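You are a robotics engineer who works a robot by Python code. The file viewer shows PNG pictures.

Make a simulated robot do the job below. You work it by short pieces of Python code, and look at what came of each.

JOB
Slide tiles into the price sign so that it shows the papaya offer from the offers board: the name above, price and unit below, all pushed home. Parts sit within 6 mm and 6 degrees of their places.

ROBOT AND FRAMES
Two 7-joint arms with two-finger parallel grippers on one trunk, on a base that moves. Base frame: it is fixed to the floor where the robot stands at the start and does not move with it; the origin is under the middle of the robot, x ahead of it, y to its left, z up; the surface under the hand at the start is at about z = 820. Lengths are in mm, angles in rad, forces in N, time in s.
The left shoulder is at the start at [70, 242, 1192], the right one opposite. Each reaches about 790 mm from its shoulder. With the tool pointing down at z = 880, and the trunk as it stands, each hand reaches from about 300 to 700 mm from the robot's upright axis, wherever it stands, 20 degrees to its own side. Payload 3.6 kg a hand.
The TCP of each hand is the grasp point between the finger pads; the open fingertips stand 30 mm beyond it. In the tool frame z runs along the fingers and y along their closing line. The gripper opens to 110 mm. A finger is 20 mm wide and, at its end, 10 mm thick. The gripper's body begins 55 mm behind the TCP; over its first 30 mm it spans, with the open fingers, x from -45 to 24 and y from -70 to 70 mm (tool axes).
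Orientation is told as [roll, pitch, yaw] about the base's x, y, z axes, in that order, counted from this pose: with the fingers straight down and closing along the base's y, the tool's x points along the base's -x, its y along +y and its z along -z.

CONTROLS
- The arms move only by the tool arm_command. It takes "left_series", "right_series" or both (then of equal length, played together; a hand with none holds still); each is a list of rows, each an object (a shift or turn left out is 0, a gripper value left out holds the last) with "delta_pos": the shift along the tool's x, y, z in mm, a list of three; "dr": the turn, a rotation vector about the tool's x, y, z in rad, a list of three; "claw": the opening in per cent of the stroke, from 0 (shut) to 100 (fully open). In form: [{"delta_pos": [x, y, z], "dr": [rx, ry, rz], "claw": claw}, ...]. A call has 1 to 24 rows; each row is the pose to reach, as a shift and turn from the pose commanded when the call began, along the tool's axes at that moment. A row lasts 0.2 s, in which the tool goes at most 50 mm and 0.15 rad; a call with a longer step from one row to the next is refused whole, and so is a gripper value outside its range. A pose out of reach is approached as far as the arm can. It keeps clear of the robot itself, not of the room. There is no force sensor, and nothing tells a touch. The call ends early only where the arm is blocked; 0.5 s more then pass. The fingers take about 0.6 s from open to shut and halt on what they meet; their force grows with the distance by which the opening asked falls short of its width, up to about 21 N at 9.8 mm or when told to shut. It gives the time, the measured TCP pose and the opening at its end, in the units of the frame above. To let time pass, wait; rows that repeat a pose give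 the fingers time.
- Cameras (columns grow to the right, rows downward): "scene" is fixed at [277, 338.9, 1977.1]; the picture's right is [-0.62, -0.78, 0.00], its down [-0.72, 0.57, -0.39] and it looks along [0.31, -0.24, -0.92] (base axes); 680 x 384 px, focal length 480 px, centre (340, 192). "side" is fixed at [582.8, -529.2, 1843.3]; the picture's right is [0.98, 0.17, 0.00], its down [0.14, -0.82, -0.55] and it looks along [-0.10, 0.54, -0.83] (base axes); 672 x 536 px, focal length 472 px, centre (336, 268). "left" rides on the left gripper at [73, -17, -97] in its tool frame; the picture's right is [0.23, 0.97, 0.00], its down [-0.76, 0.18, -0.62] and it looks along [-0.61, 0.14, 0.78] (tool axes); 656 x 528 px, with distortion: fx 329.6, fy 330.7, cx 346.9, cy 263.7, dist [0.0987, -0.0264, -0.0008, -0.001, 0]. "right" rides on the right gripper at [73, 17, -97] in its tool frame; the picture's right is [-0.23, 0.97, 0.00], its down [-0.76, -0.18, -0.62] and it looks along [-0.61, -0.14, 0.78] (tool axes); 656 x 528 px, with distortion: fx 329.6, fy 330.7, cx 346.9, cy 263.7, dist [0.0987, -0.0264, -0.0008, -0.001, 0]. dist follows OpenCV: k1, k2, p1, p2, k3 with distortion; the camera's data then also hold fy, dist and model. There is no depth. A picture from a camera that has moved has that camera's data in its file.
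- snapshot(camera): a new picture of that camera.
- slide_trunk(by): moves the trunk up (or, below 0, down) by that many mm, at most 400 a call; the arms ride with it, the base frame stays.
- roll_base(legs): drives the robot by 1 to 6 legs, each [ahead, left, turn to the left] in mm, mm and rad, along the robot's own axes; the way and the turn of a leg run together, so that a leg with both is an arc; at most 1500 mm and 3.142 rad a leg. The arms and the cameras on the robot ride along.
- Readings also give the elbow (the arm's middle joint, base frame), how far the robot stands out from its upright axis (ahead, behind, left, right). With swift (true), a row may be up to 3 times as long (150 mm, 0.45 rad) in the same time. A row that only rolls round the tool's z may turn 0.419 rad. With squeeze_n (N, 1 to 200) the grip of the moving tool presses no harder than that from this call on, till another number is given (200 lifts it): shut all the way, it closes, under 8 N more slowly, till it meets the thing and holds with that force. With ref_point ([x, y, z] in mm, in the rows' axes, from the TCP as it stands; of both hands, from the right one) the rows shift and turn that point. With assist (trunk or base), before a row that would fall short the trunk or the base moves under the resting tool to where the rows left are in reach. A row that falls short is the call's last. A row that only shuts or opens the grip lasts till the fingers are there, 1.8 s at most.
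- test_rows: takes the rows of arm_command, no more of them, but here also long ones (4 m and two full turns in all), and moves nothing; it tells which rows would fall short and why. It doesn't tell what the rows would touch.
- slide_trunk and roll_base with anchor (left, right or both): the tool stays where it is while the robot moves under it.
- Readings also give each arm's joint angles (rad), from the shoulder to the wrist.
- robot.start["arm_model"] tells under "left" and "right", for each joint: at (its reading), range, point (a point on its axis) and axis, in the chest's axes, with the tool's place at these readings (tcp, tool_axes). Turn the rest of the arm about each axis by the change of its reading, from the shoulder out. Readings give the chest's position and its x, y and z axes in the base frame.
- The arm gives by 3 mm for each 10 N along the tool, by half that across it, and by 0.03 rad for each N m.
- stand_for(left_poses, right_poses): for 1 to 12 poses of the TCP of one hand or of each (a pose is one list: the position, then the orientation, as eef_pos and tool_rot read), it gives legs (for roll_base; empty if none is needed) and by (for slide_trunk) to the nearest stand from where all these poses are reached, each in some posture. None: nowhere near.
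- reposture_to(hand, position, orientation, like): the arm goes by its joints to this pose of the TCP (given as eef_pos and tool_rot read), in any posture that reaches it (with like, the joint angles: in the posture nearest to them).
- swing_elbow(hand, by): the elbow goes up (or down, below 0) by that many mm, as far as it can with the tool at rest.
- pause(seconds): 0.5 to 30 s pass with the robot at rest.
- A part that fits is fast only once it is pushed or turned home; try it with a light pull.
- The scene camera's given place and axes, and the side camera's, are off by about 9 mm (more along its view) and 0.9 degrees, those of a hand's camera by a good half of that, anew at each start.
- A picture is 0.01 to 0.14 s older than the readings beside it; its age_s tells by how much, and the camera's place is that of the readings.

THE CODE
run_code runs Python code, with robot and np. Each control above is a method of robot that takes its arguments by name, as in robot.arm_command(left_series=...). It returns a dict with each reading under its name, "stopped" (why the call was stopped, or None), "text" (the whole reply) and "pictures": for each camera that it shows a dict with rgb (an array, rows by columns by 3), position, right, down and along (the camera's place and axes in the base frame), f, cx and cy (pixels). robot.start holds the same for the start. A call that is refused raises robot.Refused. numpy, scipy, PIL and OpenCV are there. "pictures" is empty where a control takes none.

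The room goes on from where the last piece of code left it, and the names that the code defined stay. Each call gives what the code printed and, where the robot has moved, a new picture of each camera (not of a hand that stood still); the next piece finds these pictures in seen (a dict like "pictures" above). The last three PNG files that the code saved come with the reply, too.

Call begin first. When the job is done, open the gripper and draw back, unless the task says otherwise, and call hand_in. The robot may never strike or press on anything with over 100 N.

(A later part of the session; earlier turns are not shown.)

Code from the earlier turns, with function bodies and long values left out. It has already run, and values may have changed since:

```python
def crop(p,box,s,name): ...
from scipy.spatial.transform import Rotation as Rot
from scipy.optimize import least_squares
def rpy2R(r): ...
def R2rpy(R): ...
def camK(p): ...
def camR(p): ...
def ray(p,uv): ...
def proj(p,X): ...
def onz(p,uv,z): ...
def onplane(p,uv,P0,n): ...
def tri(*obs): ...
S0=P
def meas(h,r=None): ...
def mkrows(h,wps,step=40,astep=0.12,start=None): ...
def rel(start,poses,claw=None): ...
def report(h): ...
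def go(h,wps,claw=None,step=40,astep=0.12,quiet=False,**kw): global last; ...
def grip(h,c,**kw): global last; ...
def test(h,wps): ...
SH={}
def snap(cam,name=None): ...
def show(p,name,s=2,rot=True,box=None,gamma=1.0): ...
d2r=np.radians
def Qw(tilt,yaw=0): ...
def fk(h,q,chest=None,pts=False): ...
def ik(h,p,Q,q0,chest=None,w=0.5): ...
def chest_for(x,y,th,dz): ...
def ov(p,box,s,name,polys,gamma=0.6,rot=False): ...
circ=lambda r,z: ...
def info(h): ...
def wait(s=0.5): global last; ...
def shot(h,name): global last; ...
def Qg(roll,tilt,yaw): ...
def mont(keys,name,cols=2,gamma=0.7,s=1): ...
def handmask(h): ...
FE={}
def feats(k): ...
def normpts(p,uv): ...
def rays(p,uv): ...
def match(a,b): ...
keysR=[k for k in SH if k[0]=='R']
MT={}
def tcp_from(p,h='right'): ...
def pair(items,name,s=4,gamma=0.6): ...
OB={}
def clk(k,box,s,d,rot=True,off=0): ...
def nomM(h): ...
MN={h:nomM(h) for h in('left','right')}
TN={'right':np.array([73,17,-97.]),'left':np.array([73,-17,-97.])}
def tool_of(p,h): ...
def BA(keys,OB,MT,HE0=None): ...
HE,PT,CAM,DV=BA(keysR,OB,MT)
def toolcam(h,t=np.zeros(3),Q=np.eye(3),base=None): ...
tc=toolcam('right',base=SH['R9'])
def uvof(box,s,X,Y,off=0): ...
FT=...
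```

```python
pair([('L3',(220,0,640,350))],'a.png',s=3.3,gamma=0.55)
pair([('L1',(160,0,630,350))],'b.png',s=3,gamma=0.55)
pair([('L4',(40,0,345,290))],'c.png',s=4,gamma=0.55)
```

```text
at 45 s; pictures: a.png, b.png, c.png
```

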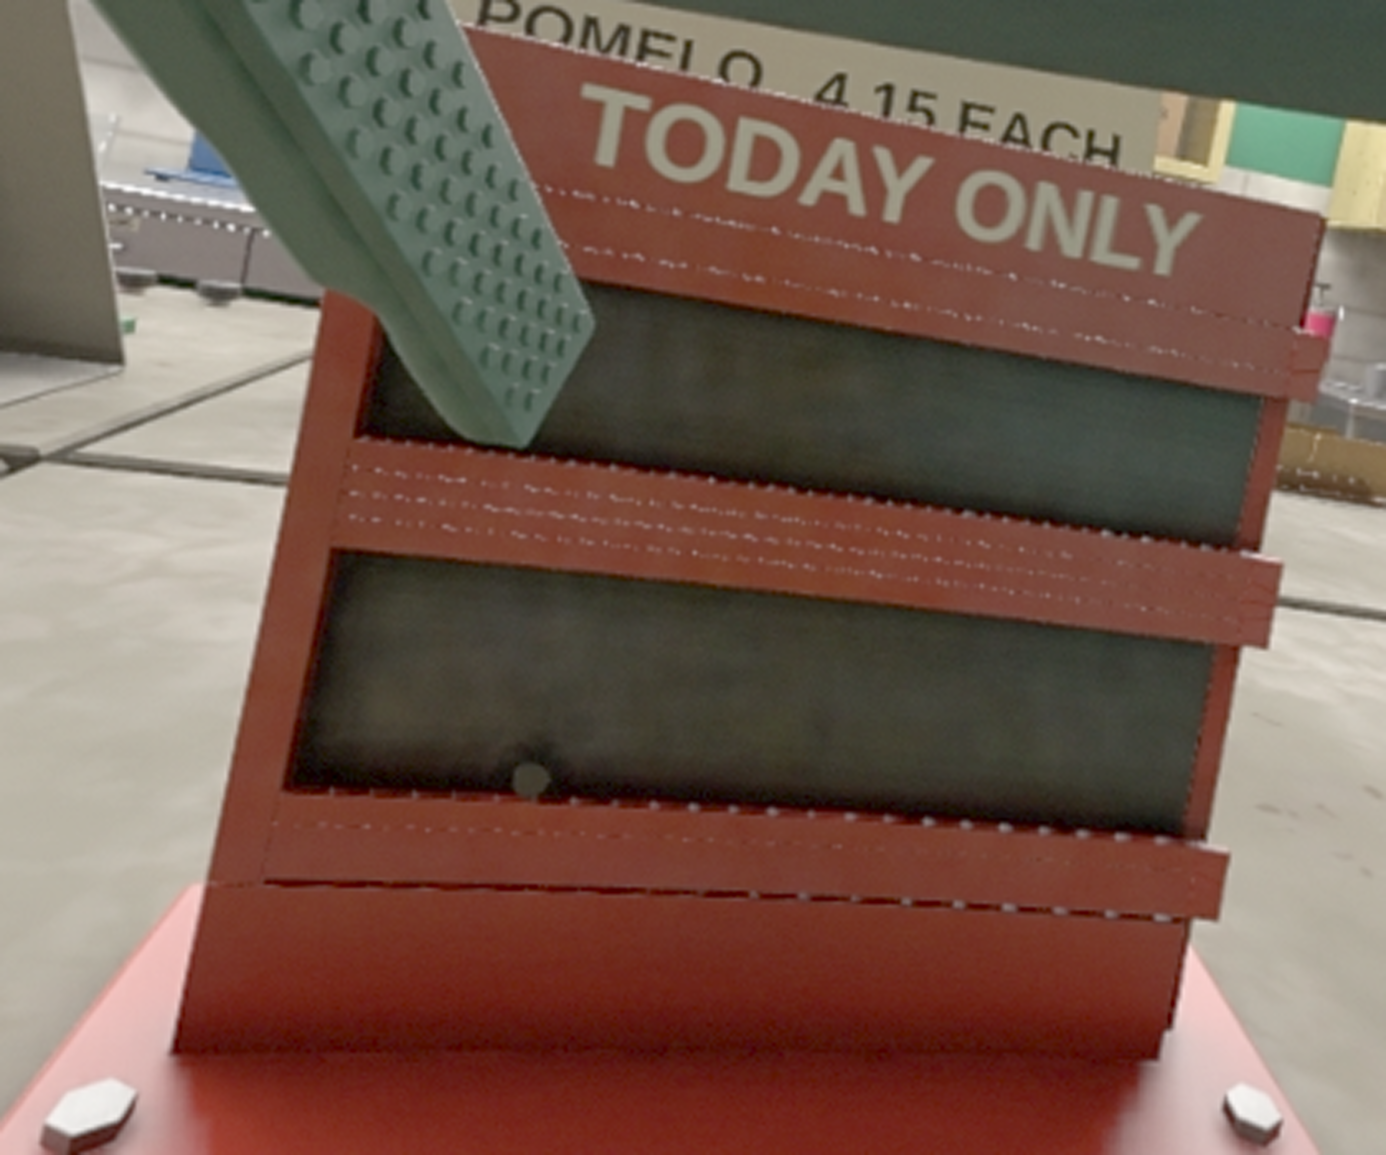

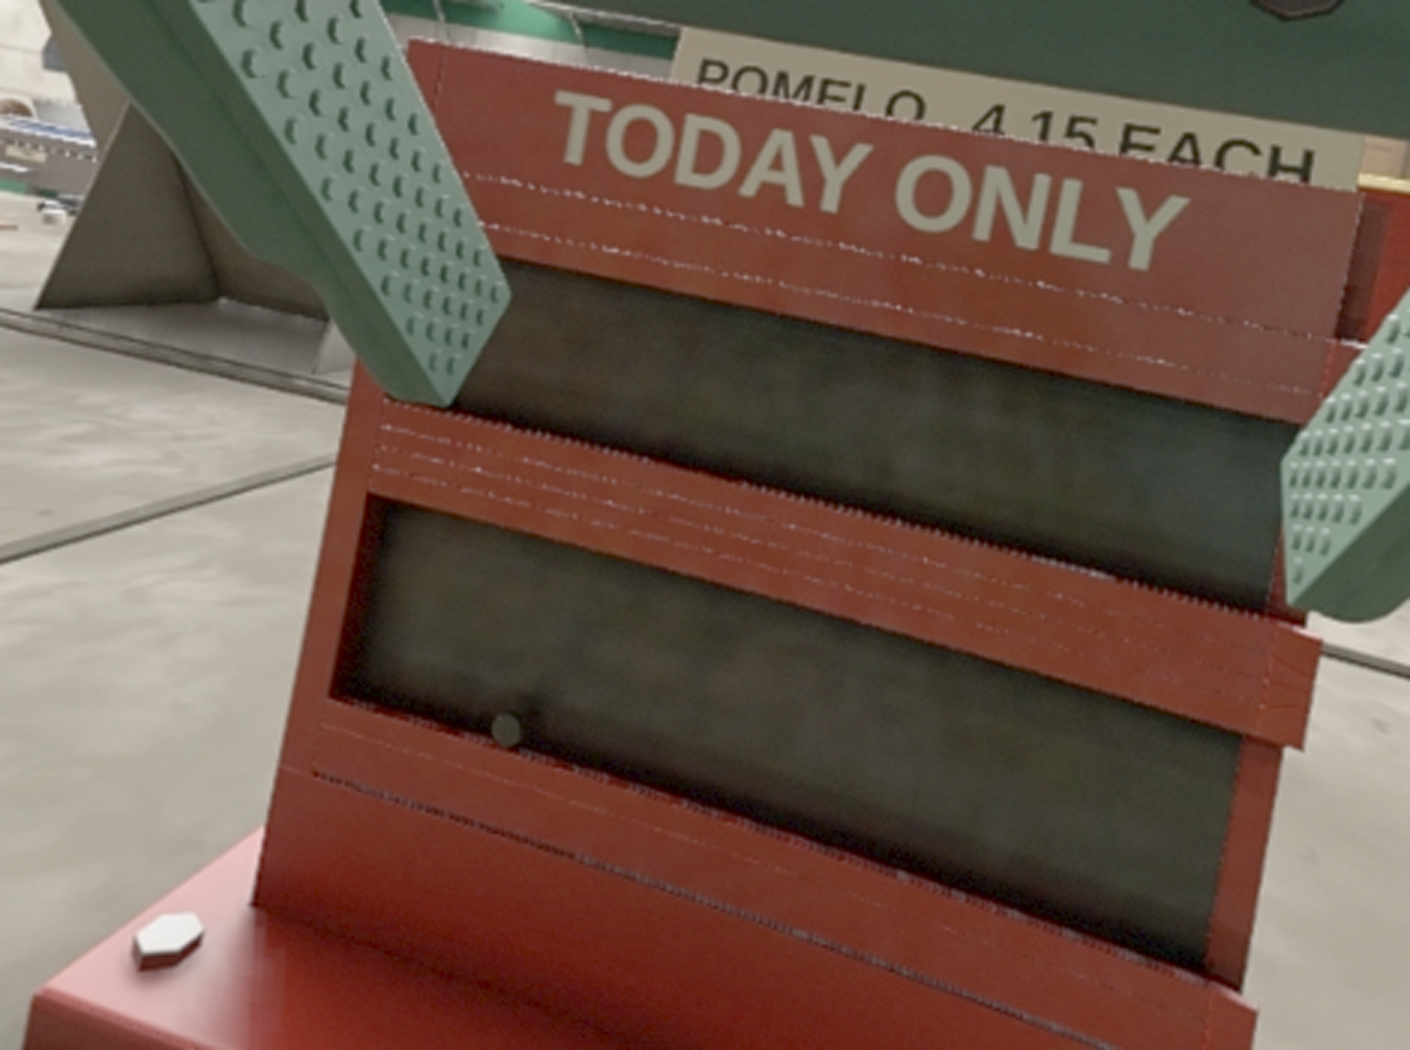

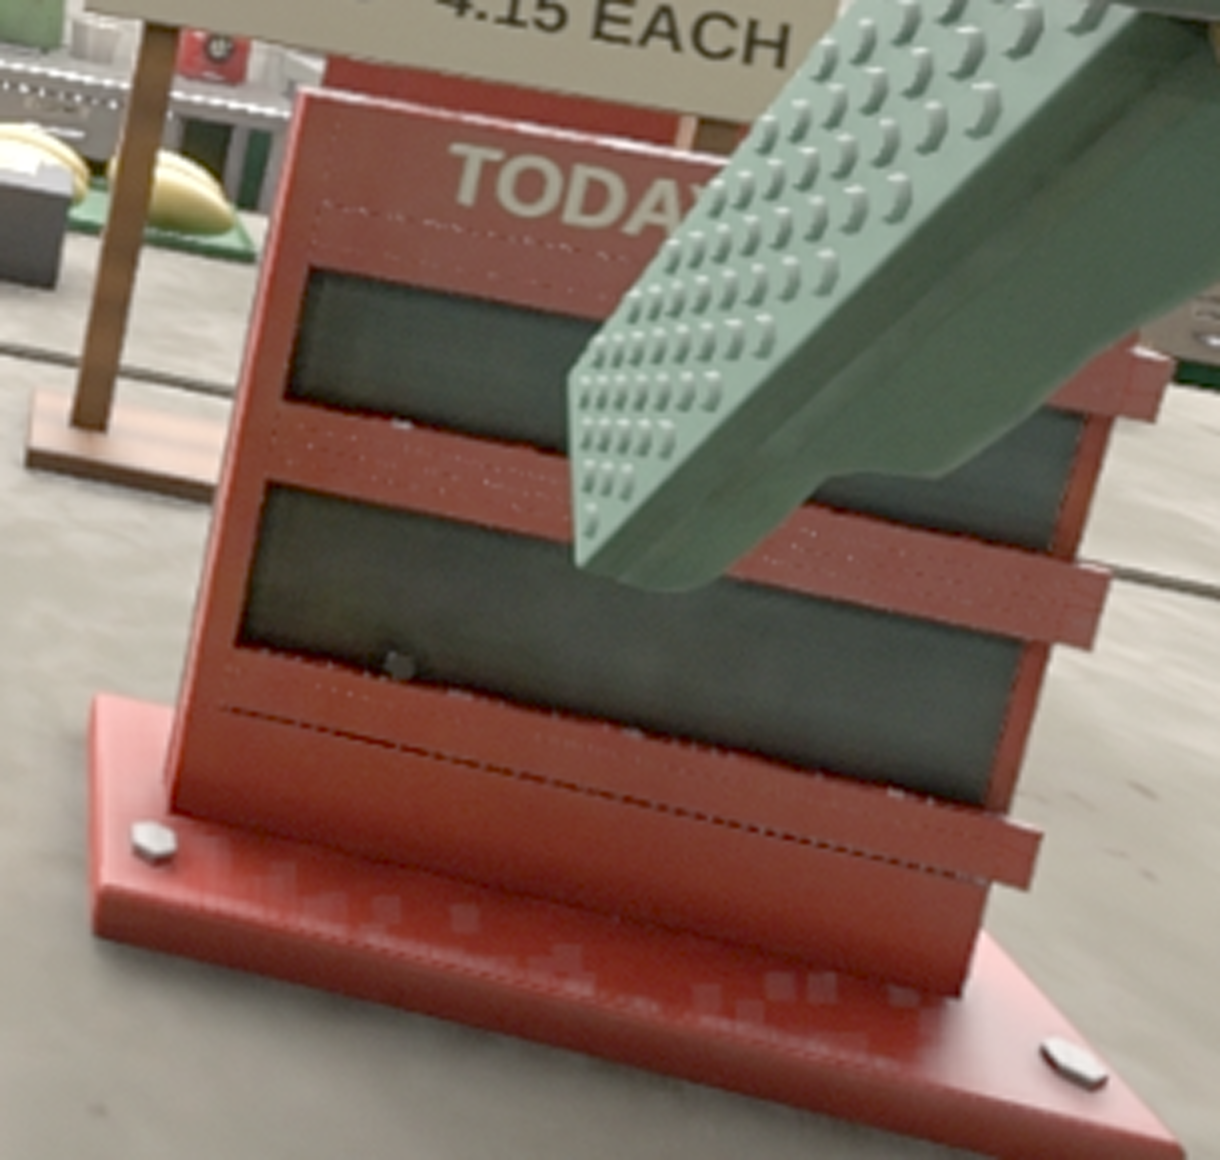

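```python
clk('L3',(220,0,640,350),3.3,dict(A1=(1219,920),A3=(1231,853),B1=(1282,564),B2=(1269,649),T1=(1331,338),T2=(1318,402),D1=(1252,1105),D2=(90,1105),dot=(531,779),W1=(282,790),W2=(331,547),W3=(356,436),BL=(173,1052),BR=(1158,1061),E3=(1326,214)))
clk('L1',(160,0,630,350),3,dict(B1=(1323,640),B2=(1303,751),A3=(1257,1011),D2=(168,933),dot=(507,730),W1=(330,696),W2=(368,492),W3=(385,400),BL=(251,903),TL=(409,41),E3=(1361,193)))
clk('L4',(40,0,345,290),4,dict(A1=(1028,891),A3=(1043,834),B1=(1110,574),B2=(1090,651),T1=(1174,363),T2=(1155,422),D1=(1074,1059),D2=(154,836),dot=(399,664),W1=(234,644),W2=(267,480),W3=(284,399),W4=(310,266),BL=(170,808),BR=(961,998),TL=(303,95)))
clk('L2',(0,0,656,528),2,dict(A1=(560,996),A3=(578,922),B1=(635,645),B2=(620,724),T1=(677,450),T2=(668,506),dot=(63,752),W4=(57,398),W3=(16,508)))
clk('L0',(400,100,656,300),4,dict(D1=(179,160),D2=(742,333)),rot=False)
del OB['A3']['R4']
for n in ['Fb','Ff','Gb','Gf']: OB.pop(n,None)
keysL=['L0','L1','L2','L3','L4']
for i,a in enumerate(keysL):
    for b in keysL[i+1:]:
        ij=match(a,b)
        if len(ij)>=6: MT[a,b]=ij
HE,PT,CAM,DV=BA(keysR+keysL,OB,MT)
YAW=3.17
U=np.array([np.sin(d2r(YAW)),np.cos(d2r(YAW)),0]);N=np.array([U[1],-U[0],0]);Z=np.array([0,0,1.])
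O=np.array([548.45,270.5,0])
def W(n,u,z): return O+n*N+u*U+z*Z
def S(X): X=np.array(X)-O; return np.array([X@N,X@U,X@Z])
for n,v in PT.items():print(n,S(v))
for k in keysL: print(k,DV[k])
```

```text
he {'right': array([-2.06, -1.  ,  5.9 , -0.47, -0.54,  0.23]), 'left': array([-7.77,  2.07,  5.5 ,  0.17, -0.11, -0.85])} sd [0.73 0.59 0.97 0.07 0.07 0.08 1.13 0.92 0.93 0.11 0.14 0.1 ]
rms click 0.3270250687668635 med epi 0.24637916564288398
  outlier L2 A1 [-2.07 -0.14]
  outlier R10 B1 [ 0.28 -1.93]
  outlier L3 E3 [1.87 0.27]
A1 [ -6.51   0.   869.64]
A2 [  4.29  -0.4  869.76]
A3 [ -6.71   0.32 886.07]
A4 [  4.56   0.74 877.98]
B1 [ -6.61   0.32 956.67]
B2 [ -6.59  -0.03 935.38]
Bf [  4.42  -0.03 949.02]
Bc [  4.32   0.03 943.3 ]
T1 [  -6.55   -0.11 1012.74]
T2 [ -6.59  -0.49 996.51]
Tc [   4.54   -0.16 1004.23]
C1 [  4.73   0.22 835.88]
C2 [ 11.54   0.55 835.22]
D2 [-22.18 222.97 838.93]
lime [-108.65 1040.62  847.78]
PB [ 49.42 235.88 835.16]
D1 [-22.01  -6.7  838.86]
E3 [  -5.23    8.37 1041.47]
PAP_l [ 109.7  -451.82  958.43]
PAP_r [ 108.81 -650.76  959.72]
POM_r [ 108.22 -431.44  960.25]
LYC_l [  39.42 -341.58  919.27]
LYC_r [  38.89 -541.54  920.79]
EA_l [  39.31 -586.4   929.45]
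EA_r [  38.47 -650.41  930.55]
AKG_r [  40.03 -297.31  929.39]
5_r [ -30.24 -351.91  890.25]
1_l [ -30.75 -381.53  889.33]
s3fr [  74.51 -655.28  909.01]
s3fl [  74.1  -228.09  908.63]
3_l [ -31.34 -232.34  889.79]
5_l [ -31.15 -307.19  890.06]
7_l [ -30.35 -456.69  889.67]
7_r [ -31.31 -501.8   890.29]
2_l [ -30.46 -531.76  890.1 ]
2_r [ -30.91 -575.85  892.16]
s2fl [   4.59 -228.06  867.8 ]
3_r [ -31.44 -277.6   890.9 ]
1_r [ -30.82 -426.78  890.62]
4_l [ -31.25 -605.06  891.45]
4_r [ -31.54 -650.65  890.9 ]
dot [ -4.99 163.05 890.45]
W1 [ -4.92 208.06 886.27]
W2 [ -5.71 208.05 934.83]
W3 [ -5.8  207.66 957.25]
BL [ -5.59 216.94 836.  ]
BR [ -9.33  11.11 838.34]
TL [  -4.4   218.34 1040.52]
W4 [ -5.16 207.59 995.16]
L0 [-0.15  0.17  0.    0.03  0.03  0.03]
L1 [ 0.63  0.53  0.91 -0.    0.18  0.06]
L2 [ 0.05 -0.31 -0.19 -0.   -0.01 -0.03]
L3 [ 0.04  0.2  -0.49 -0.11 -0.16  0.03]
L4 [-0.3  -0.49 -0.02 -0.   -0.01 -0.08]
at 45 s; pictures: none, as the robot has not moved
```

```python
def Qs(tilt,dyaw=0,roll=0): return Rot.from_rotvec(U*d2r(roll)).as_matrix()@rpy2R([0,-d2r(tilt),d2r(90-YAW+dyaw)])
go('right',[(W(0,-300,1100),Qs(30)),(W(0,-80,1060),Qs(30)),(W(0,-60,985),Qs(30))],claw=0); wait(); report('right'); info('right')
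shot('right','R16')
w=[([380,400,1040],rpy2R([0,-d2r(55),d2r(-20)])),([400,290,1010],rpy2R([0,-d2r(62),d2r(-22)]))]
r=test('left',w)
if 'every row' in r['text']:
    go('left',w); wait(); info('left'); p=shot('left','L5'); show(p,'a.png',gamma=0.6)
pair([('R16',(260,120,500,370))],'b.png',s=4.5,gamma=0.55)
```

```text
right t=48.7 pos [544.5 211.3 984.5] err [-0.63  0.71 -0.5 ] roterr(deg) [-0.14  0.21  0.2 ] gap 0.0 stopped None
right t=49.2 pos [544.6 210.8 984.5] err [-0.53  0.21 -0.5 ] roterr(deg) [-0.14  0.11  0.14] gap 0.0 stopped None
  q [ 1.64  0.45 -1.27  1.7  -2.11  1.54  2.67] elbow [487.7, -161.6, 1081.0]
left hand would fall short: row 1, 2 (row 1: joint 4 at its end (1 is at the shoulder); short by 49.0 mm and 0.07 rad; the last pose is in reach with the trunk moved by 100.0 mm; with assist the robot looks for a place from which the rows are in reach)
at 49 s; pictures: scene, right, side, b.png
```

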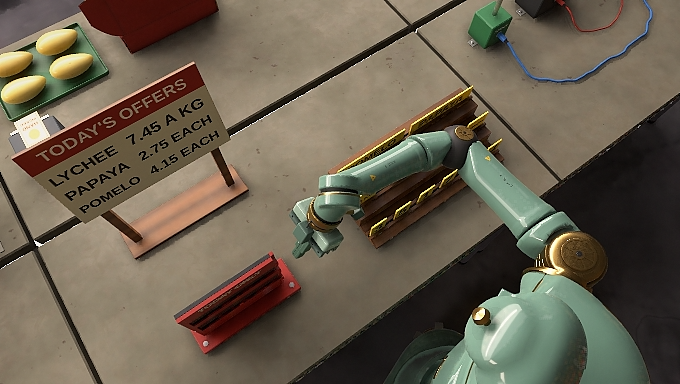

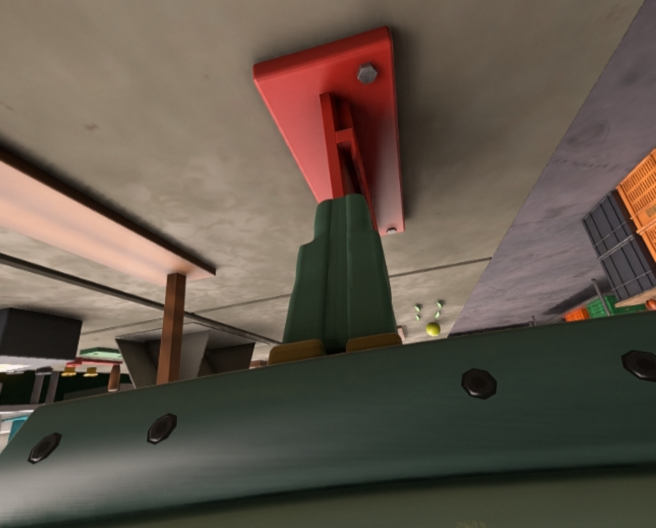

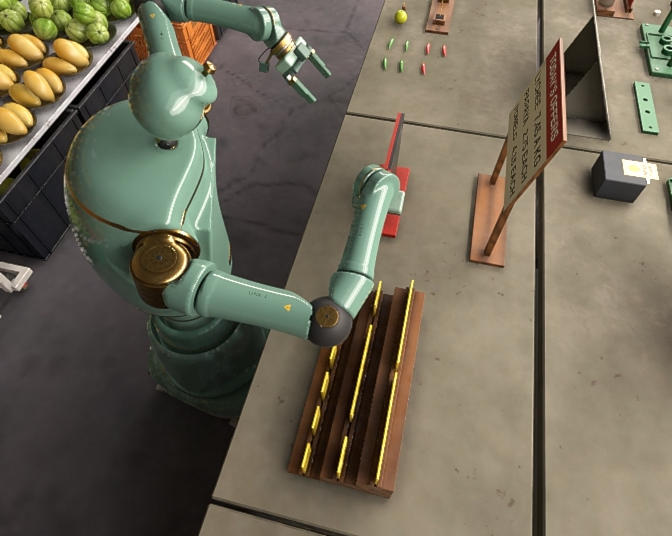

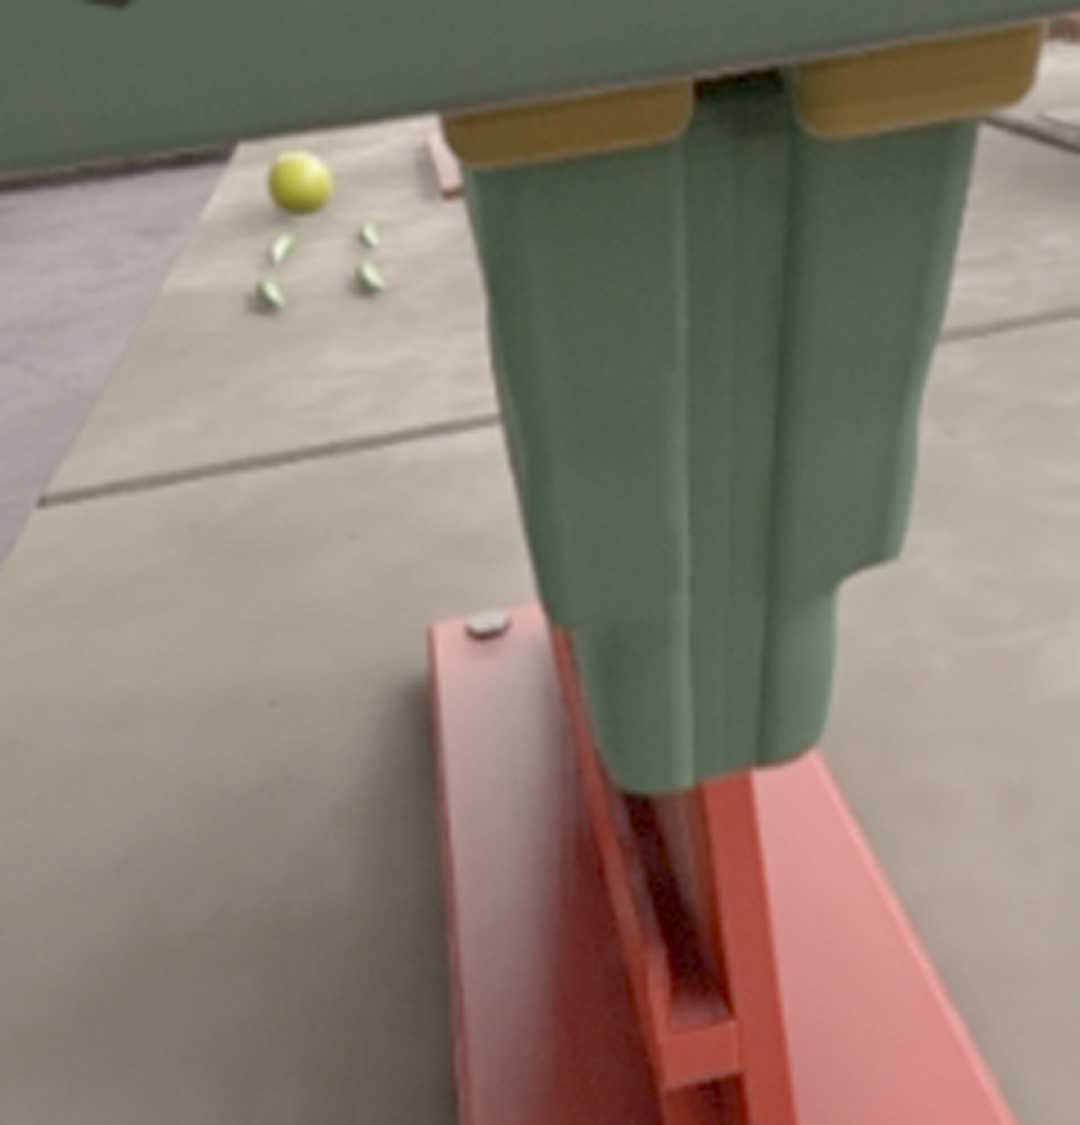

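```python
tc=toolcam('right',base=SH['R16'])
for nm,(X,Y) in dict(padL=(695,783),padR=(757,770),seam=(726,777)).items():
    print(nm,onplane(tc,uvof((260,120,500,370),4.5,X,Y),[10,0,0],[1,0,0]))
mid=([410,480,1050],rpy2R([0,-d2r(48),d2r(-20)]))
for w in [([440,310,1000],rpy2R([0,-d2r(55),d2r(-18)])),([445,330,1000],rpy2R([0,-d2r(55),d2r(-28)])),([445,330,1000],rpy2R([0,-d2r(65),d2r(-28)])),([435,290,990],rpy2R([0,-d2r(50),d2r(-10)]))]:
    test('left',[mid,w])
```

```text
padL [10.    2.03 29.54]
padR [10.   -3.71 29.66]
seam [10.   -0.83 29.69]
every row is in reach
every row is in reach
every row is in reach
every row is in reach
at 49 s; pictures: scene, side
```

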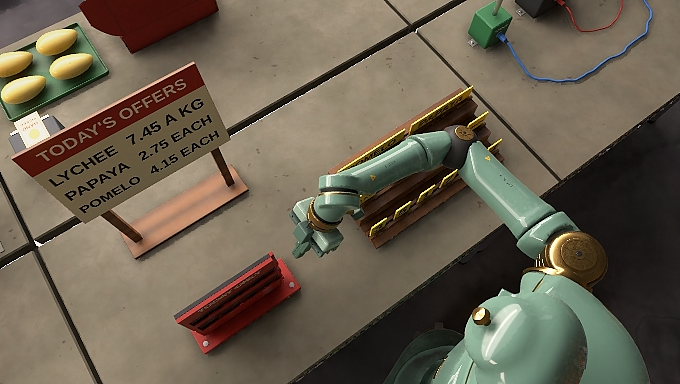

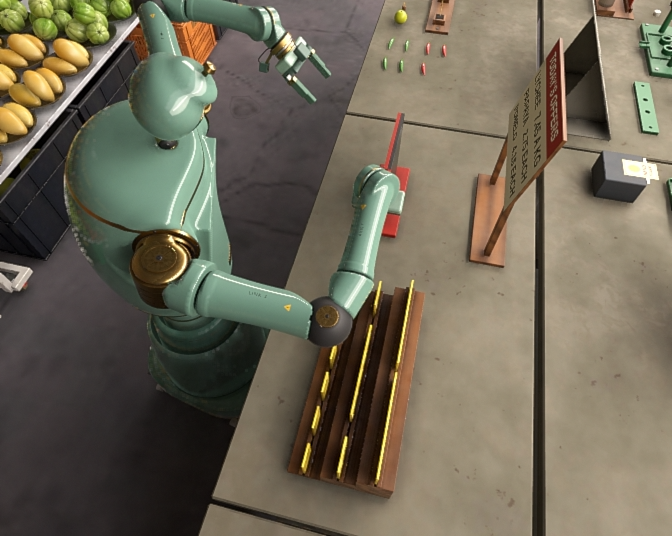

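```python
LV=([435,315,995],rpy2R([0,-d2r(60),d2r(-24)]))
r=test('left',[mid,LV])
if 'every row' in r['text']:
    go('left',[mid,LV]); wait(); info('left'); report('right'); p=shot('left','L5'); show(p,'a.png',gamma=0.6); shot('right','R17')
```

```text
every row is in reach
left t=51.5 pos [435.9 315.8 995. ] err [0.9 0.8 0. ] roterr(deg) [ 0.12 -0.29  0.16] gap 110.1 stopped None
  q [ 0.89  0.87 -0.68  2.5   1.13 -1.39  0.98] elbow [129.9, 588.8, 960.5]
right t=52.0 pos [545.1 210.5 984.7] err [-0.03 -0.09 -0.3 ] roterr(deg) [-0.14  0.11  0.14] gap 0.0 stopped None
at 52 s; pictures: scene, left, side, a.png
```

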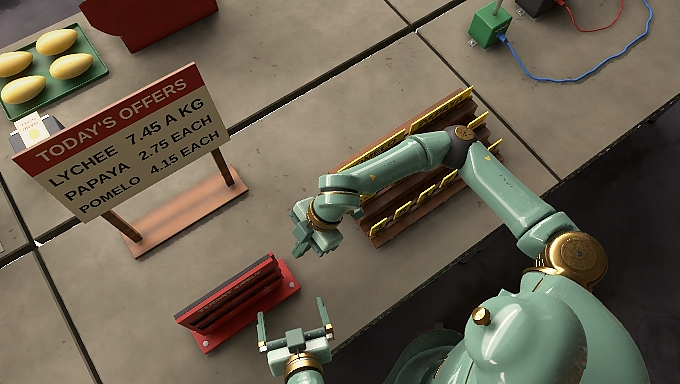

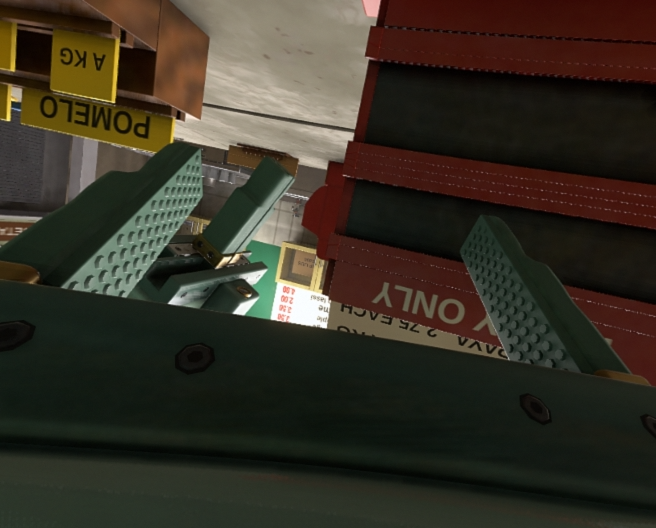

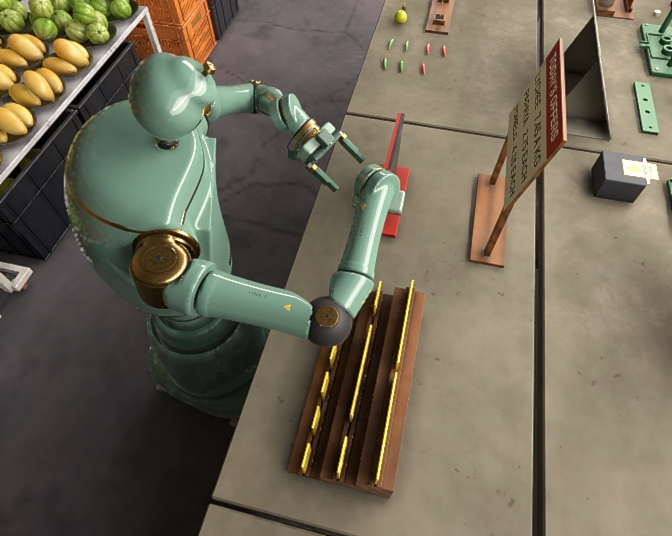

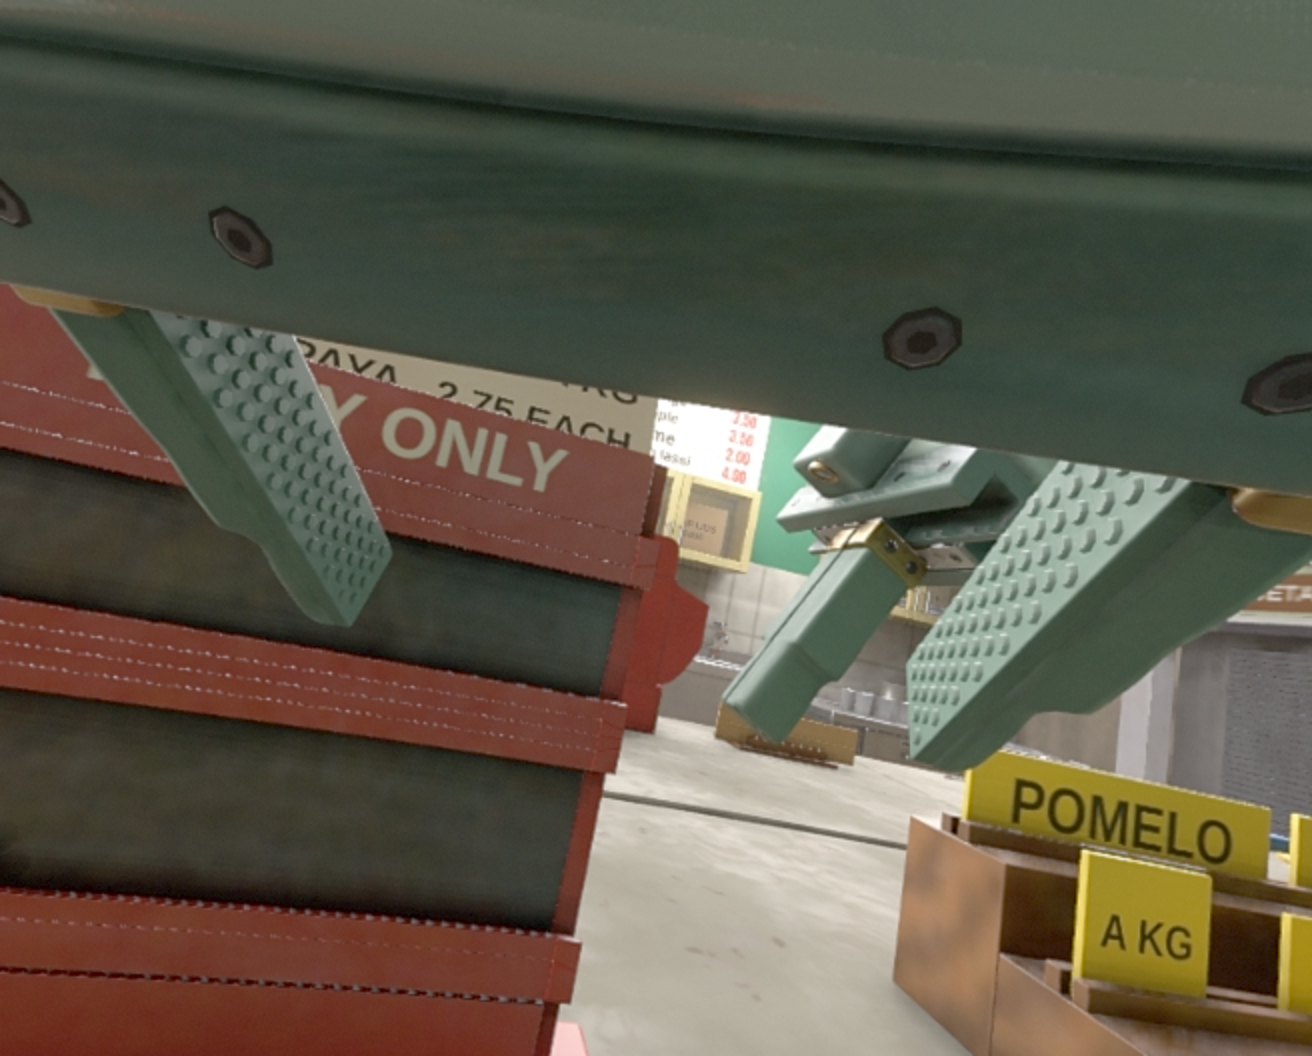

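```python
def cal(k):
    p=SH[k];h='right' if k[0]=='R' else 'left';t,Q=tool_of(p,h);return toolcam(h,t,Q,p)
def boxlines(lo,hi,T=None,col=(0,255,255)):
    out=[];c=lambda i,j,k:np.array([(lo,hi)[i][0],(lo,hi)[j][1],(lo,hi)[k][2]],float)
    for a in(0,1):
        for b in(0,1):
            for e in[(c(0,a,b),c(1,a,b)),(c(a,0,b),c(a,1,b)),(c(a,b,0),c(a,b,1))]:
                X=np.linspace(e[0],e[1],6)
                if T is not None: X=X@T[1].T+T[0]
                out.append((X,col))
    return out
Tr=cal('R17')['tool']
L_=boxlines([-45,-50,-85],[24,50,-55],Tr)+boxlines([-10,-10,0],[10,10,30],Tr,(255,0,0))
ov(cal('L5'),(100,130,360,340),5,'a.png',L_,0.55,rot=True)
sc2=snap('scene');ov(sc2,(240,170,380,370),6,'b.png',[],0.7)
print([ (onz(sc2,uv,1030)) for uv in [(258,343),(336,335)]])
```

```text
[array([ 445.82,  402.74, 1030.  ]), array([ 365.19,  278.26, 1030.  ])]
at 52 s; pictures: a.png, b.png
```

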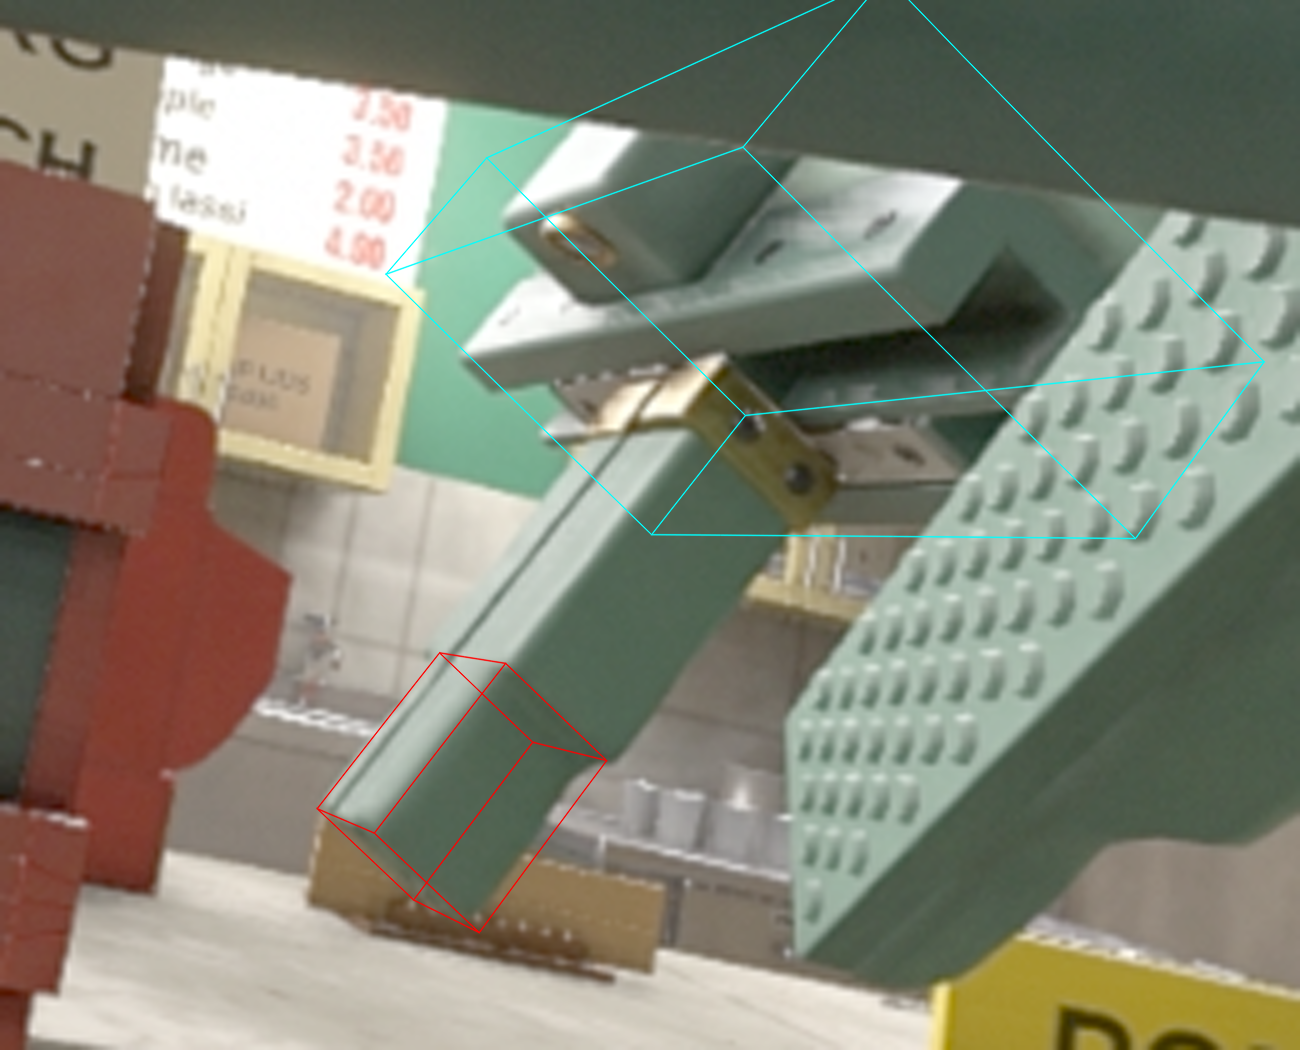

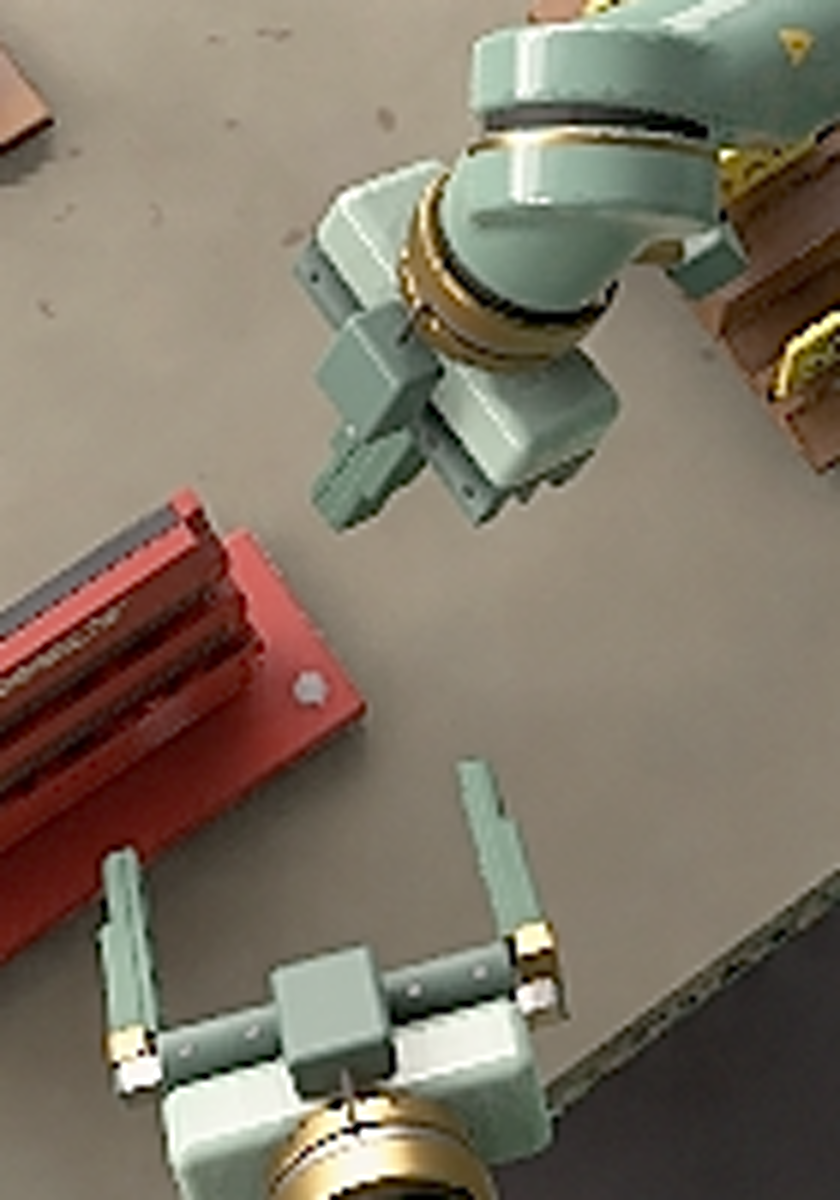

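```python
PADY=-0.83
def tipPose(n,u,z,tilt=30,dyaw=0,roll=0):
    Q=Qs(tilt,dyaw,roll); return W(n,u,z)-Q@np.array([0,PADY,30.]),Q
def Sbox(lo,hi,col=(0,255,255)): return boxlines(lo,hi,(O,np.c_[N,U,Z]),col)
def tipS(T): return S(T[0]+T[1]@np.array([0,PADY,30.]))
go('right',[tipPose(0,-70,1040),tipPose(60,-400,1040),tipPose(109,-596,1030),tipPose(109,-596,978)],claw=28); wait(); report('right'); info('right')
shot('right','R18');c=cal('R18');print(tipS(c['tool']))
ov(c,(220,0,480,350),3.5,'a.png',Sbox([107,-651.5,909.5],[111,-451.5,959.5])+Sbox([107,-431.5,909.5],[111,-231.5,959.5]),0.7,True)
```

```text
right t=56.5 pos [ 623.6 -346.8 1003. ] err [ 0.93 -1.25 -0.98] roterr(deg) [0.09 0.14 0.12] gap 30.9 stopped None
right t=57.0 pos [ 623.5 -346.4 1002.5] err [ 0.83 -0.85 -1.48] roterr(deg) [0.08 0.05 0.06] gap 30.9 stopped None
  q [ 1.64  1.42 -1.19  1.14 -1.9   2.14  0.96] elbow [335.8, -406.0, 1112.7]
[ 109.32 -597.75  976.4 ]
at 57 s; pictures: scene, right, side, a.png
```

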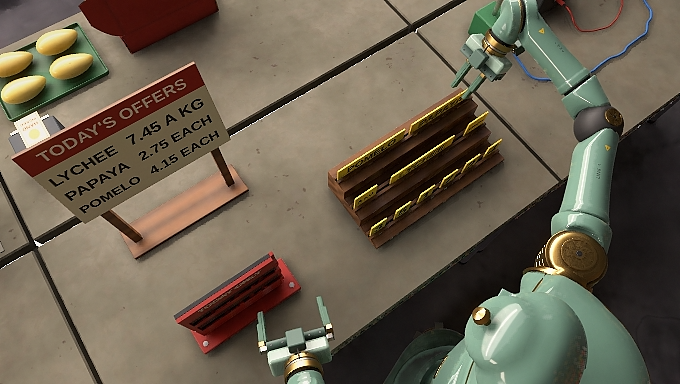

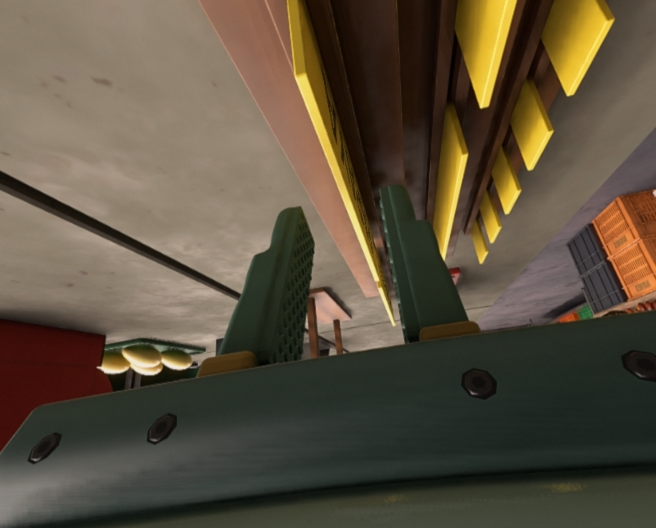

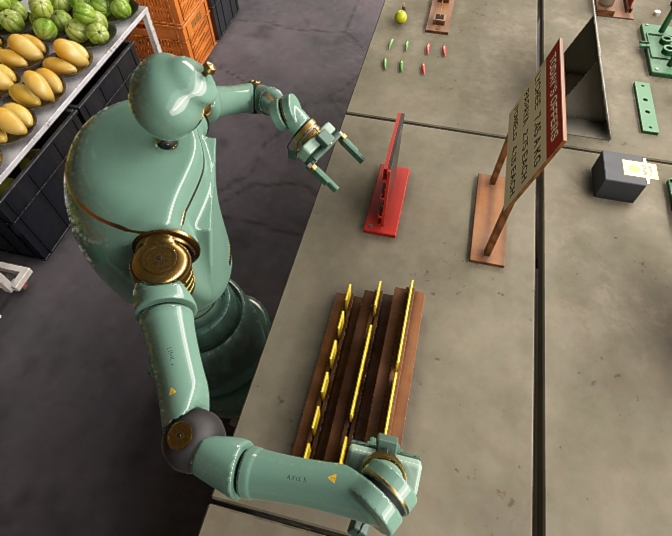

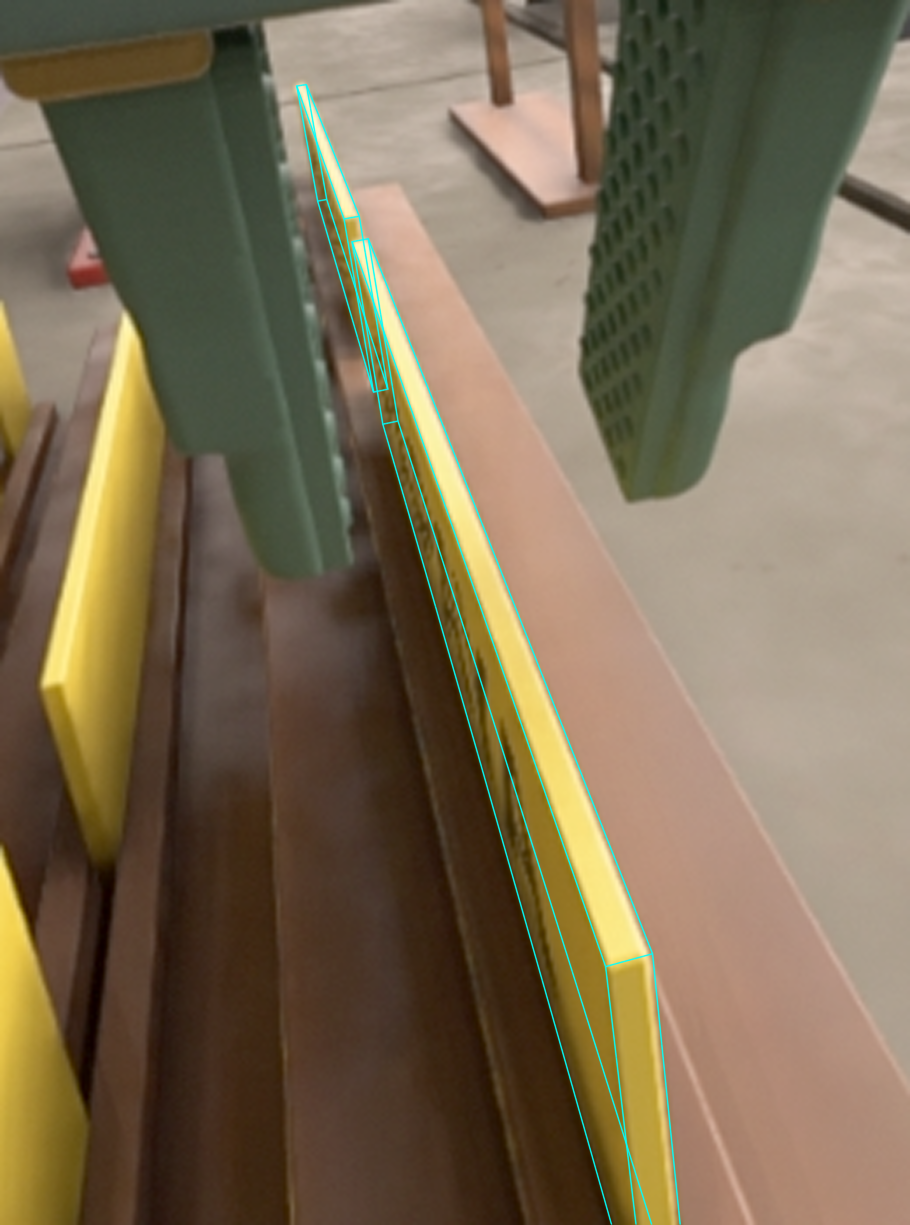

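```python
go('right',[tipPose(109,-595,937)],step=12); wait(); report('right')
shot('right','R19');c=cal('R19');print(tipS(c['tool']))
ov(c,(220,60,480,360),4,'a.png',Sbox([107,-651.5,909.5],[111,-451.5,959.5]),0.7,True)
```

```text
right t=58.2 pos [ 622.5 -346.2  962.6] err [-0.22 -1.65 -0.38] roterr(deg) [0.03 0.1  0.15] gap 30.9 stopped None
right t=58.7 pos [ 622.1 -344.7  961.9] err [-0.62 -0.15 -1.08] roterr(deg) [-0.15  0.01  0.03] gap 30.9 stopped None
[ 108.6  -596.05  936.  ]
at 59 s; pictures: scene, right, side, a.png
```

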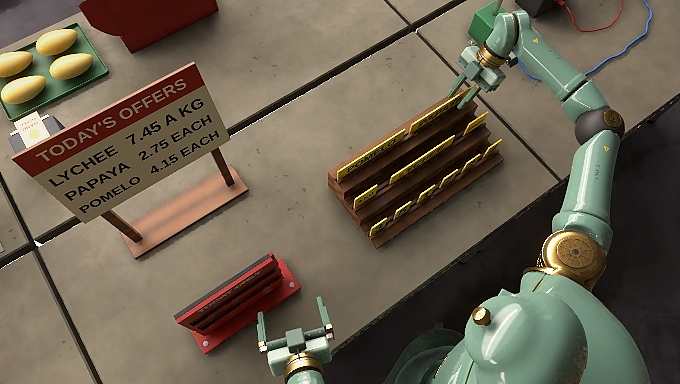

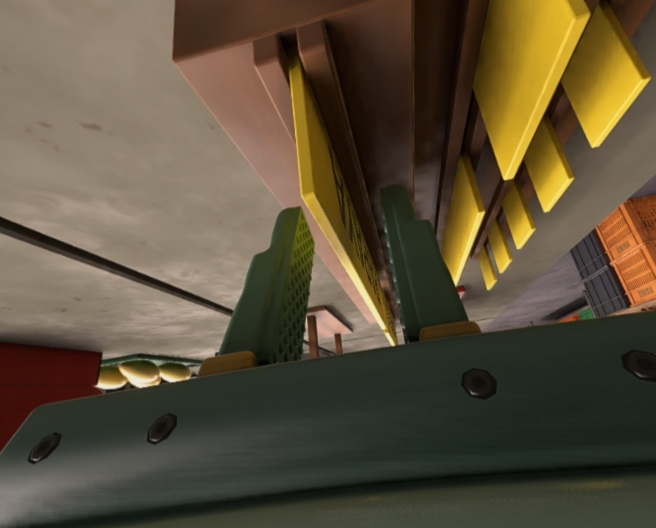

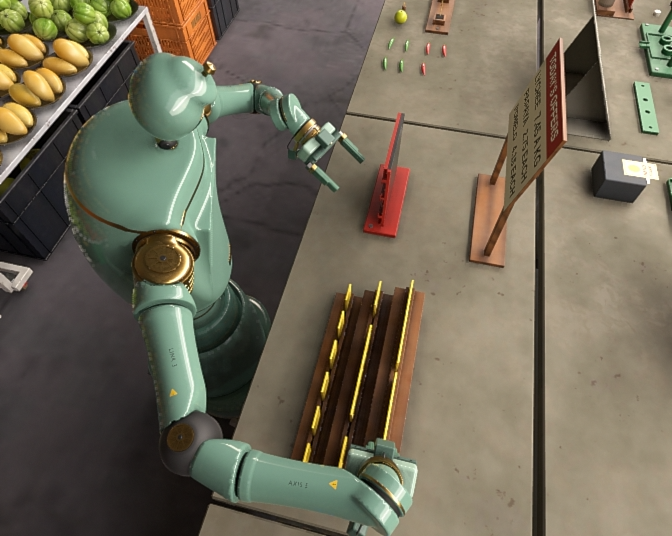

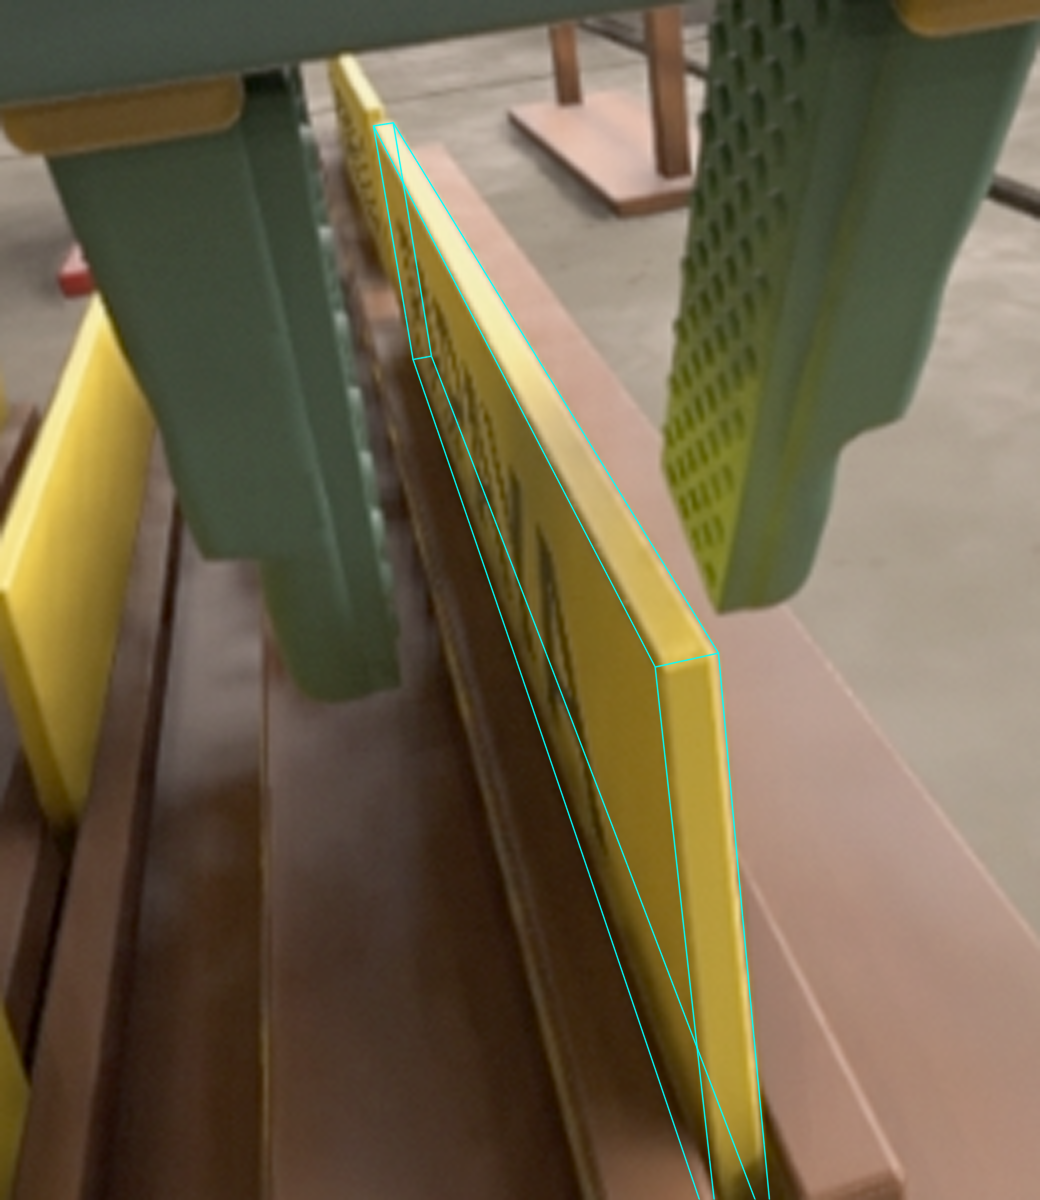

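```python
grip('right',9); grip('right',0); wait(); report('right')
shot('right','R20');c0=cal('R20');TG=c0['tool'];print(tipS(TG))
def held(lo,hi,TG,T,col=(0,255,255)):
    # box given in sign axes at grasp time, carried to the tool pose T
    Rm=T[1]@TG[1].T; return boxlines(lo,hi,(T[0]+Rm@(O-TG[0]),Rm@np.c_[N,U,Z]),col)
go('right',[tipPose(109,-595,955)],step=5,quiet=True);go('right',[tipPose(109,-595,1000)],step=15); wait(); report('right')
shot('right','R21');c=cal('R21')
ov(c0,(220,20,480,360),3,'a.png',Sbox([107,-651.5,909.5],[111,-451.5,959.5]),0.7,True)
ov(c,(220,20,480,360),3,'b.png',held([107,-651.5,909.5],[111,-451.5,959.5],TG,c['tool']),0.7,True)
```

```text
right t=59.4 pos [ 622.6 -344.6  962.4] err [-0.12 -0.05 -0.58] roterr(deg) [0.03 0.2  0.15] gap 10.0 stopped None
right t=59.9 pos [ 623.4 -345.4  962.9] err [ 0.68 -0.85 -0.08] roterr(deg) [0.03 0.2  0.15] gap 3.5 stopped None
right t=60.4 pos [ 623.5 -345.4  962.9] err [ 0.78 -0.85 -0.08] roterr(deg) [0.03 0.2  0.15] gap 3.5 stopped None
[ 109.42 -596.61  935.94]
right t=62.7 pos [ 623.8 -345.  1026.2] err [ 1.08 -0.45  0.22] roterr(deg) [-0.15  0.06  0.  ] gap 3.5 stopped None
right t=63.2 pos [ 623.6 -345.  1026.3] err [ 0.88 -0.45  0.32] roterr(deg) [-0.15  0.06  0.  ] gap 3.5 stopped None
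at 63 s; pictures: scene, right, side, a.png, b.png
```

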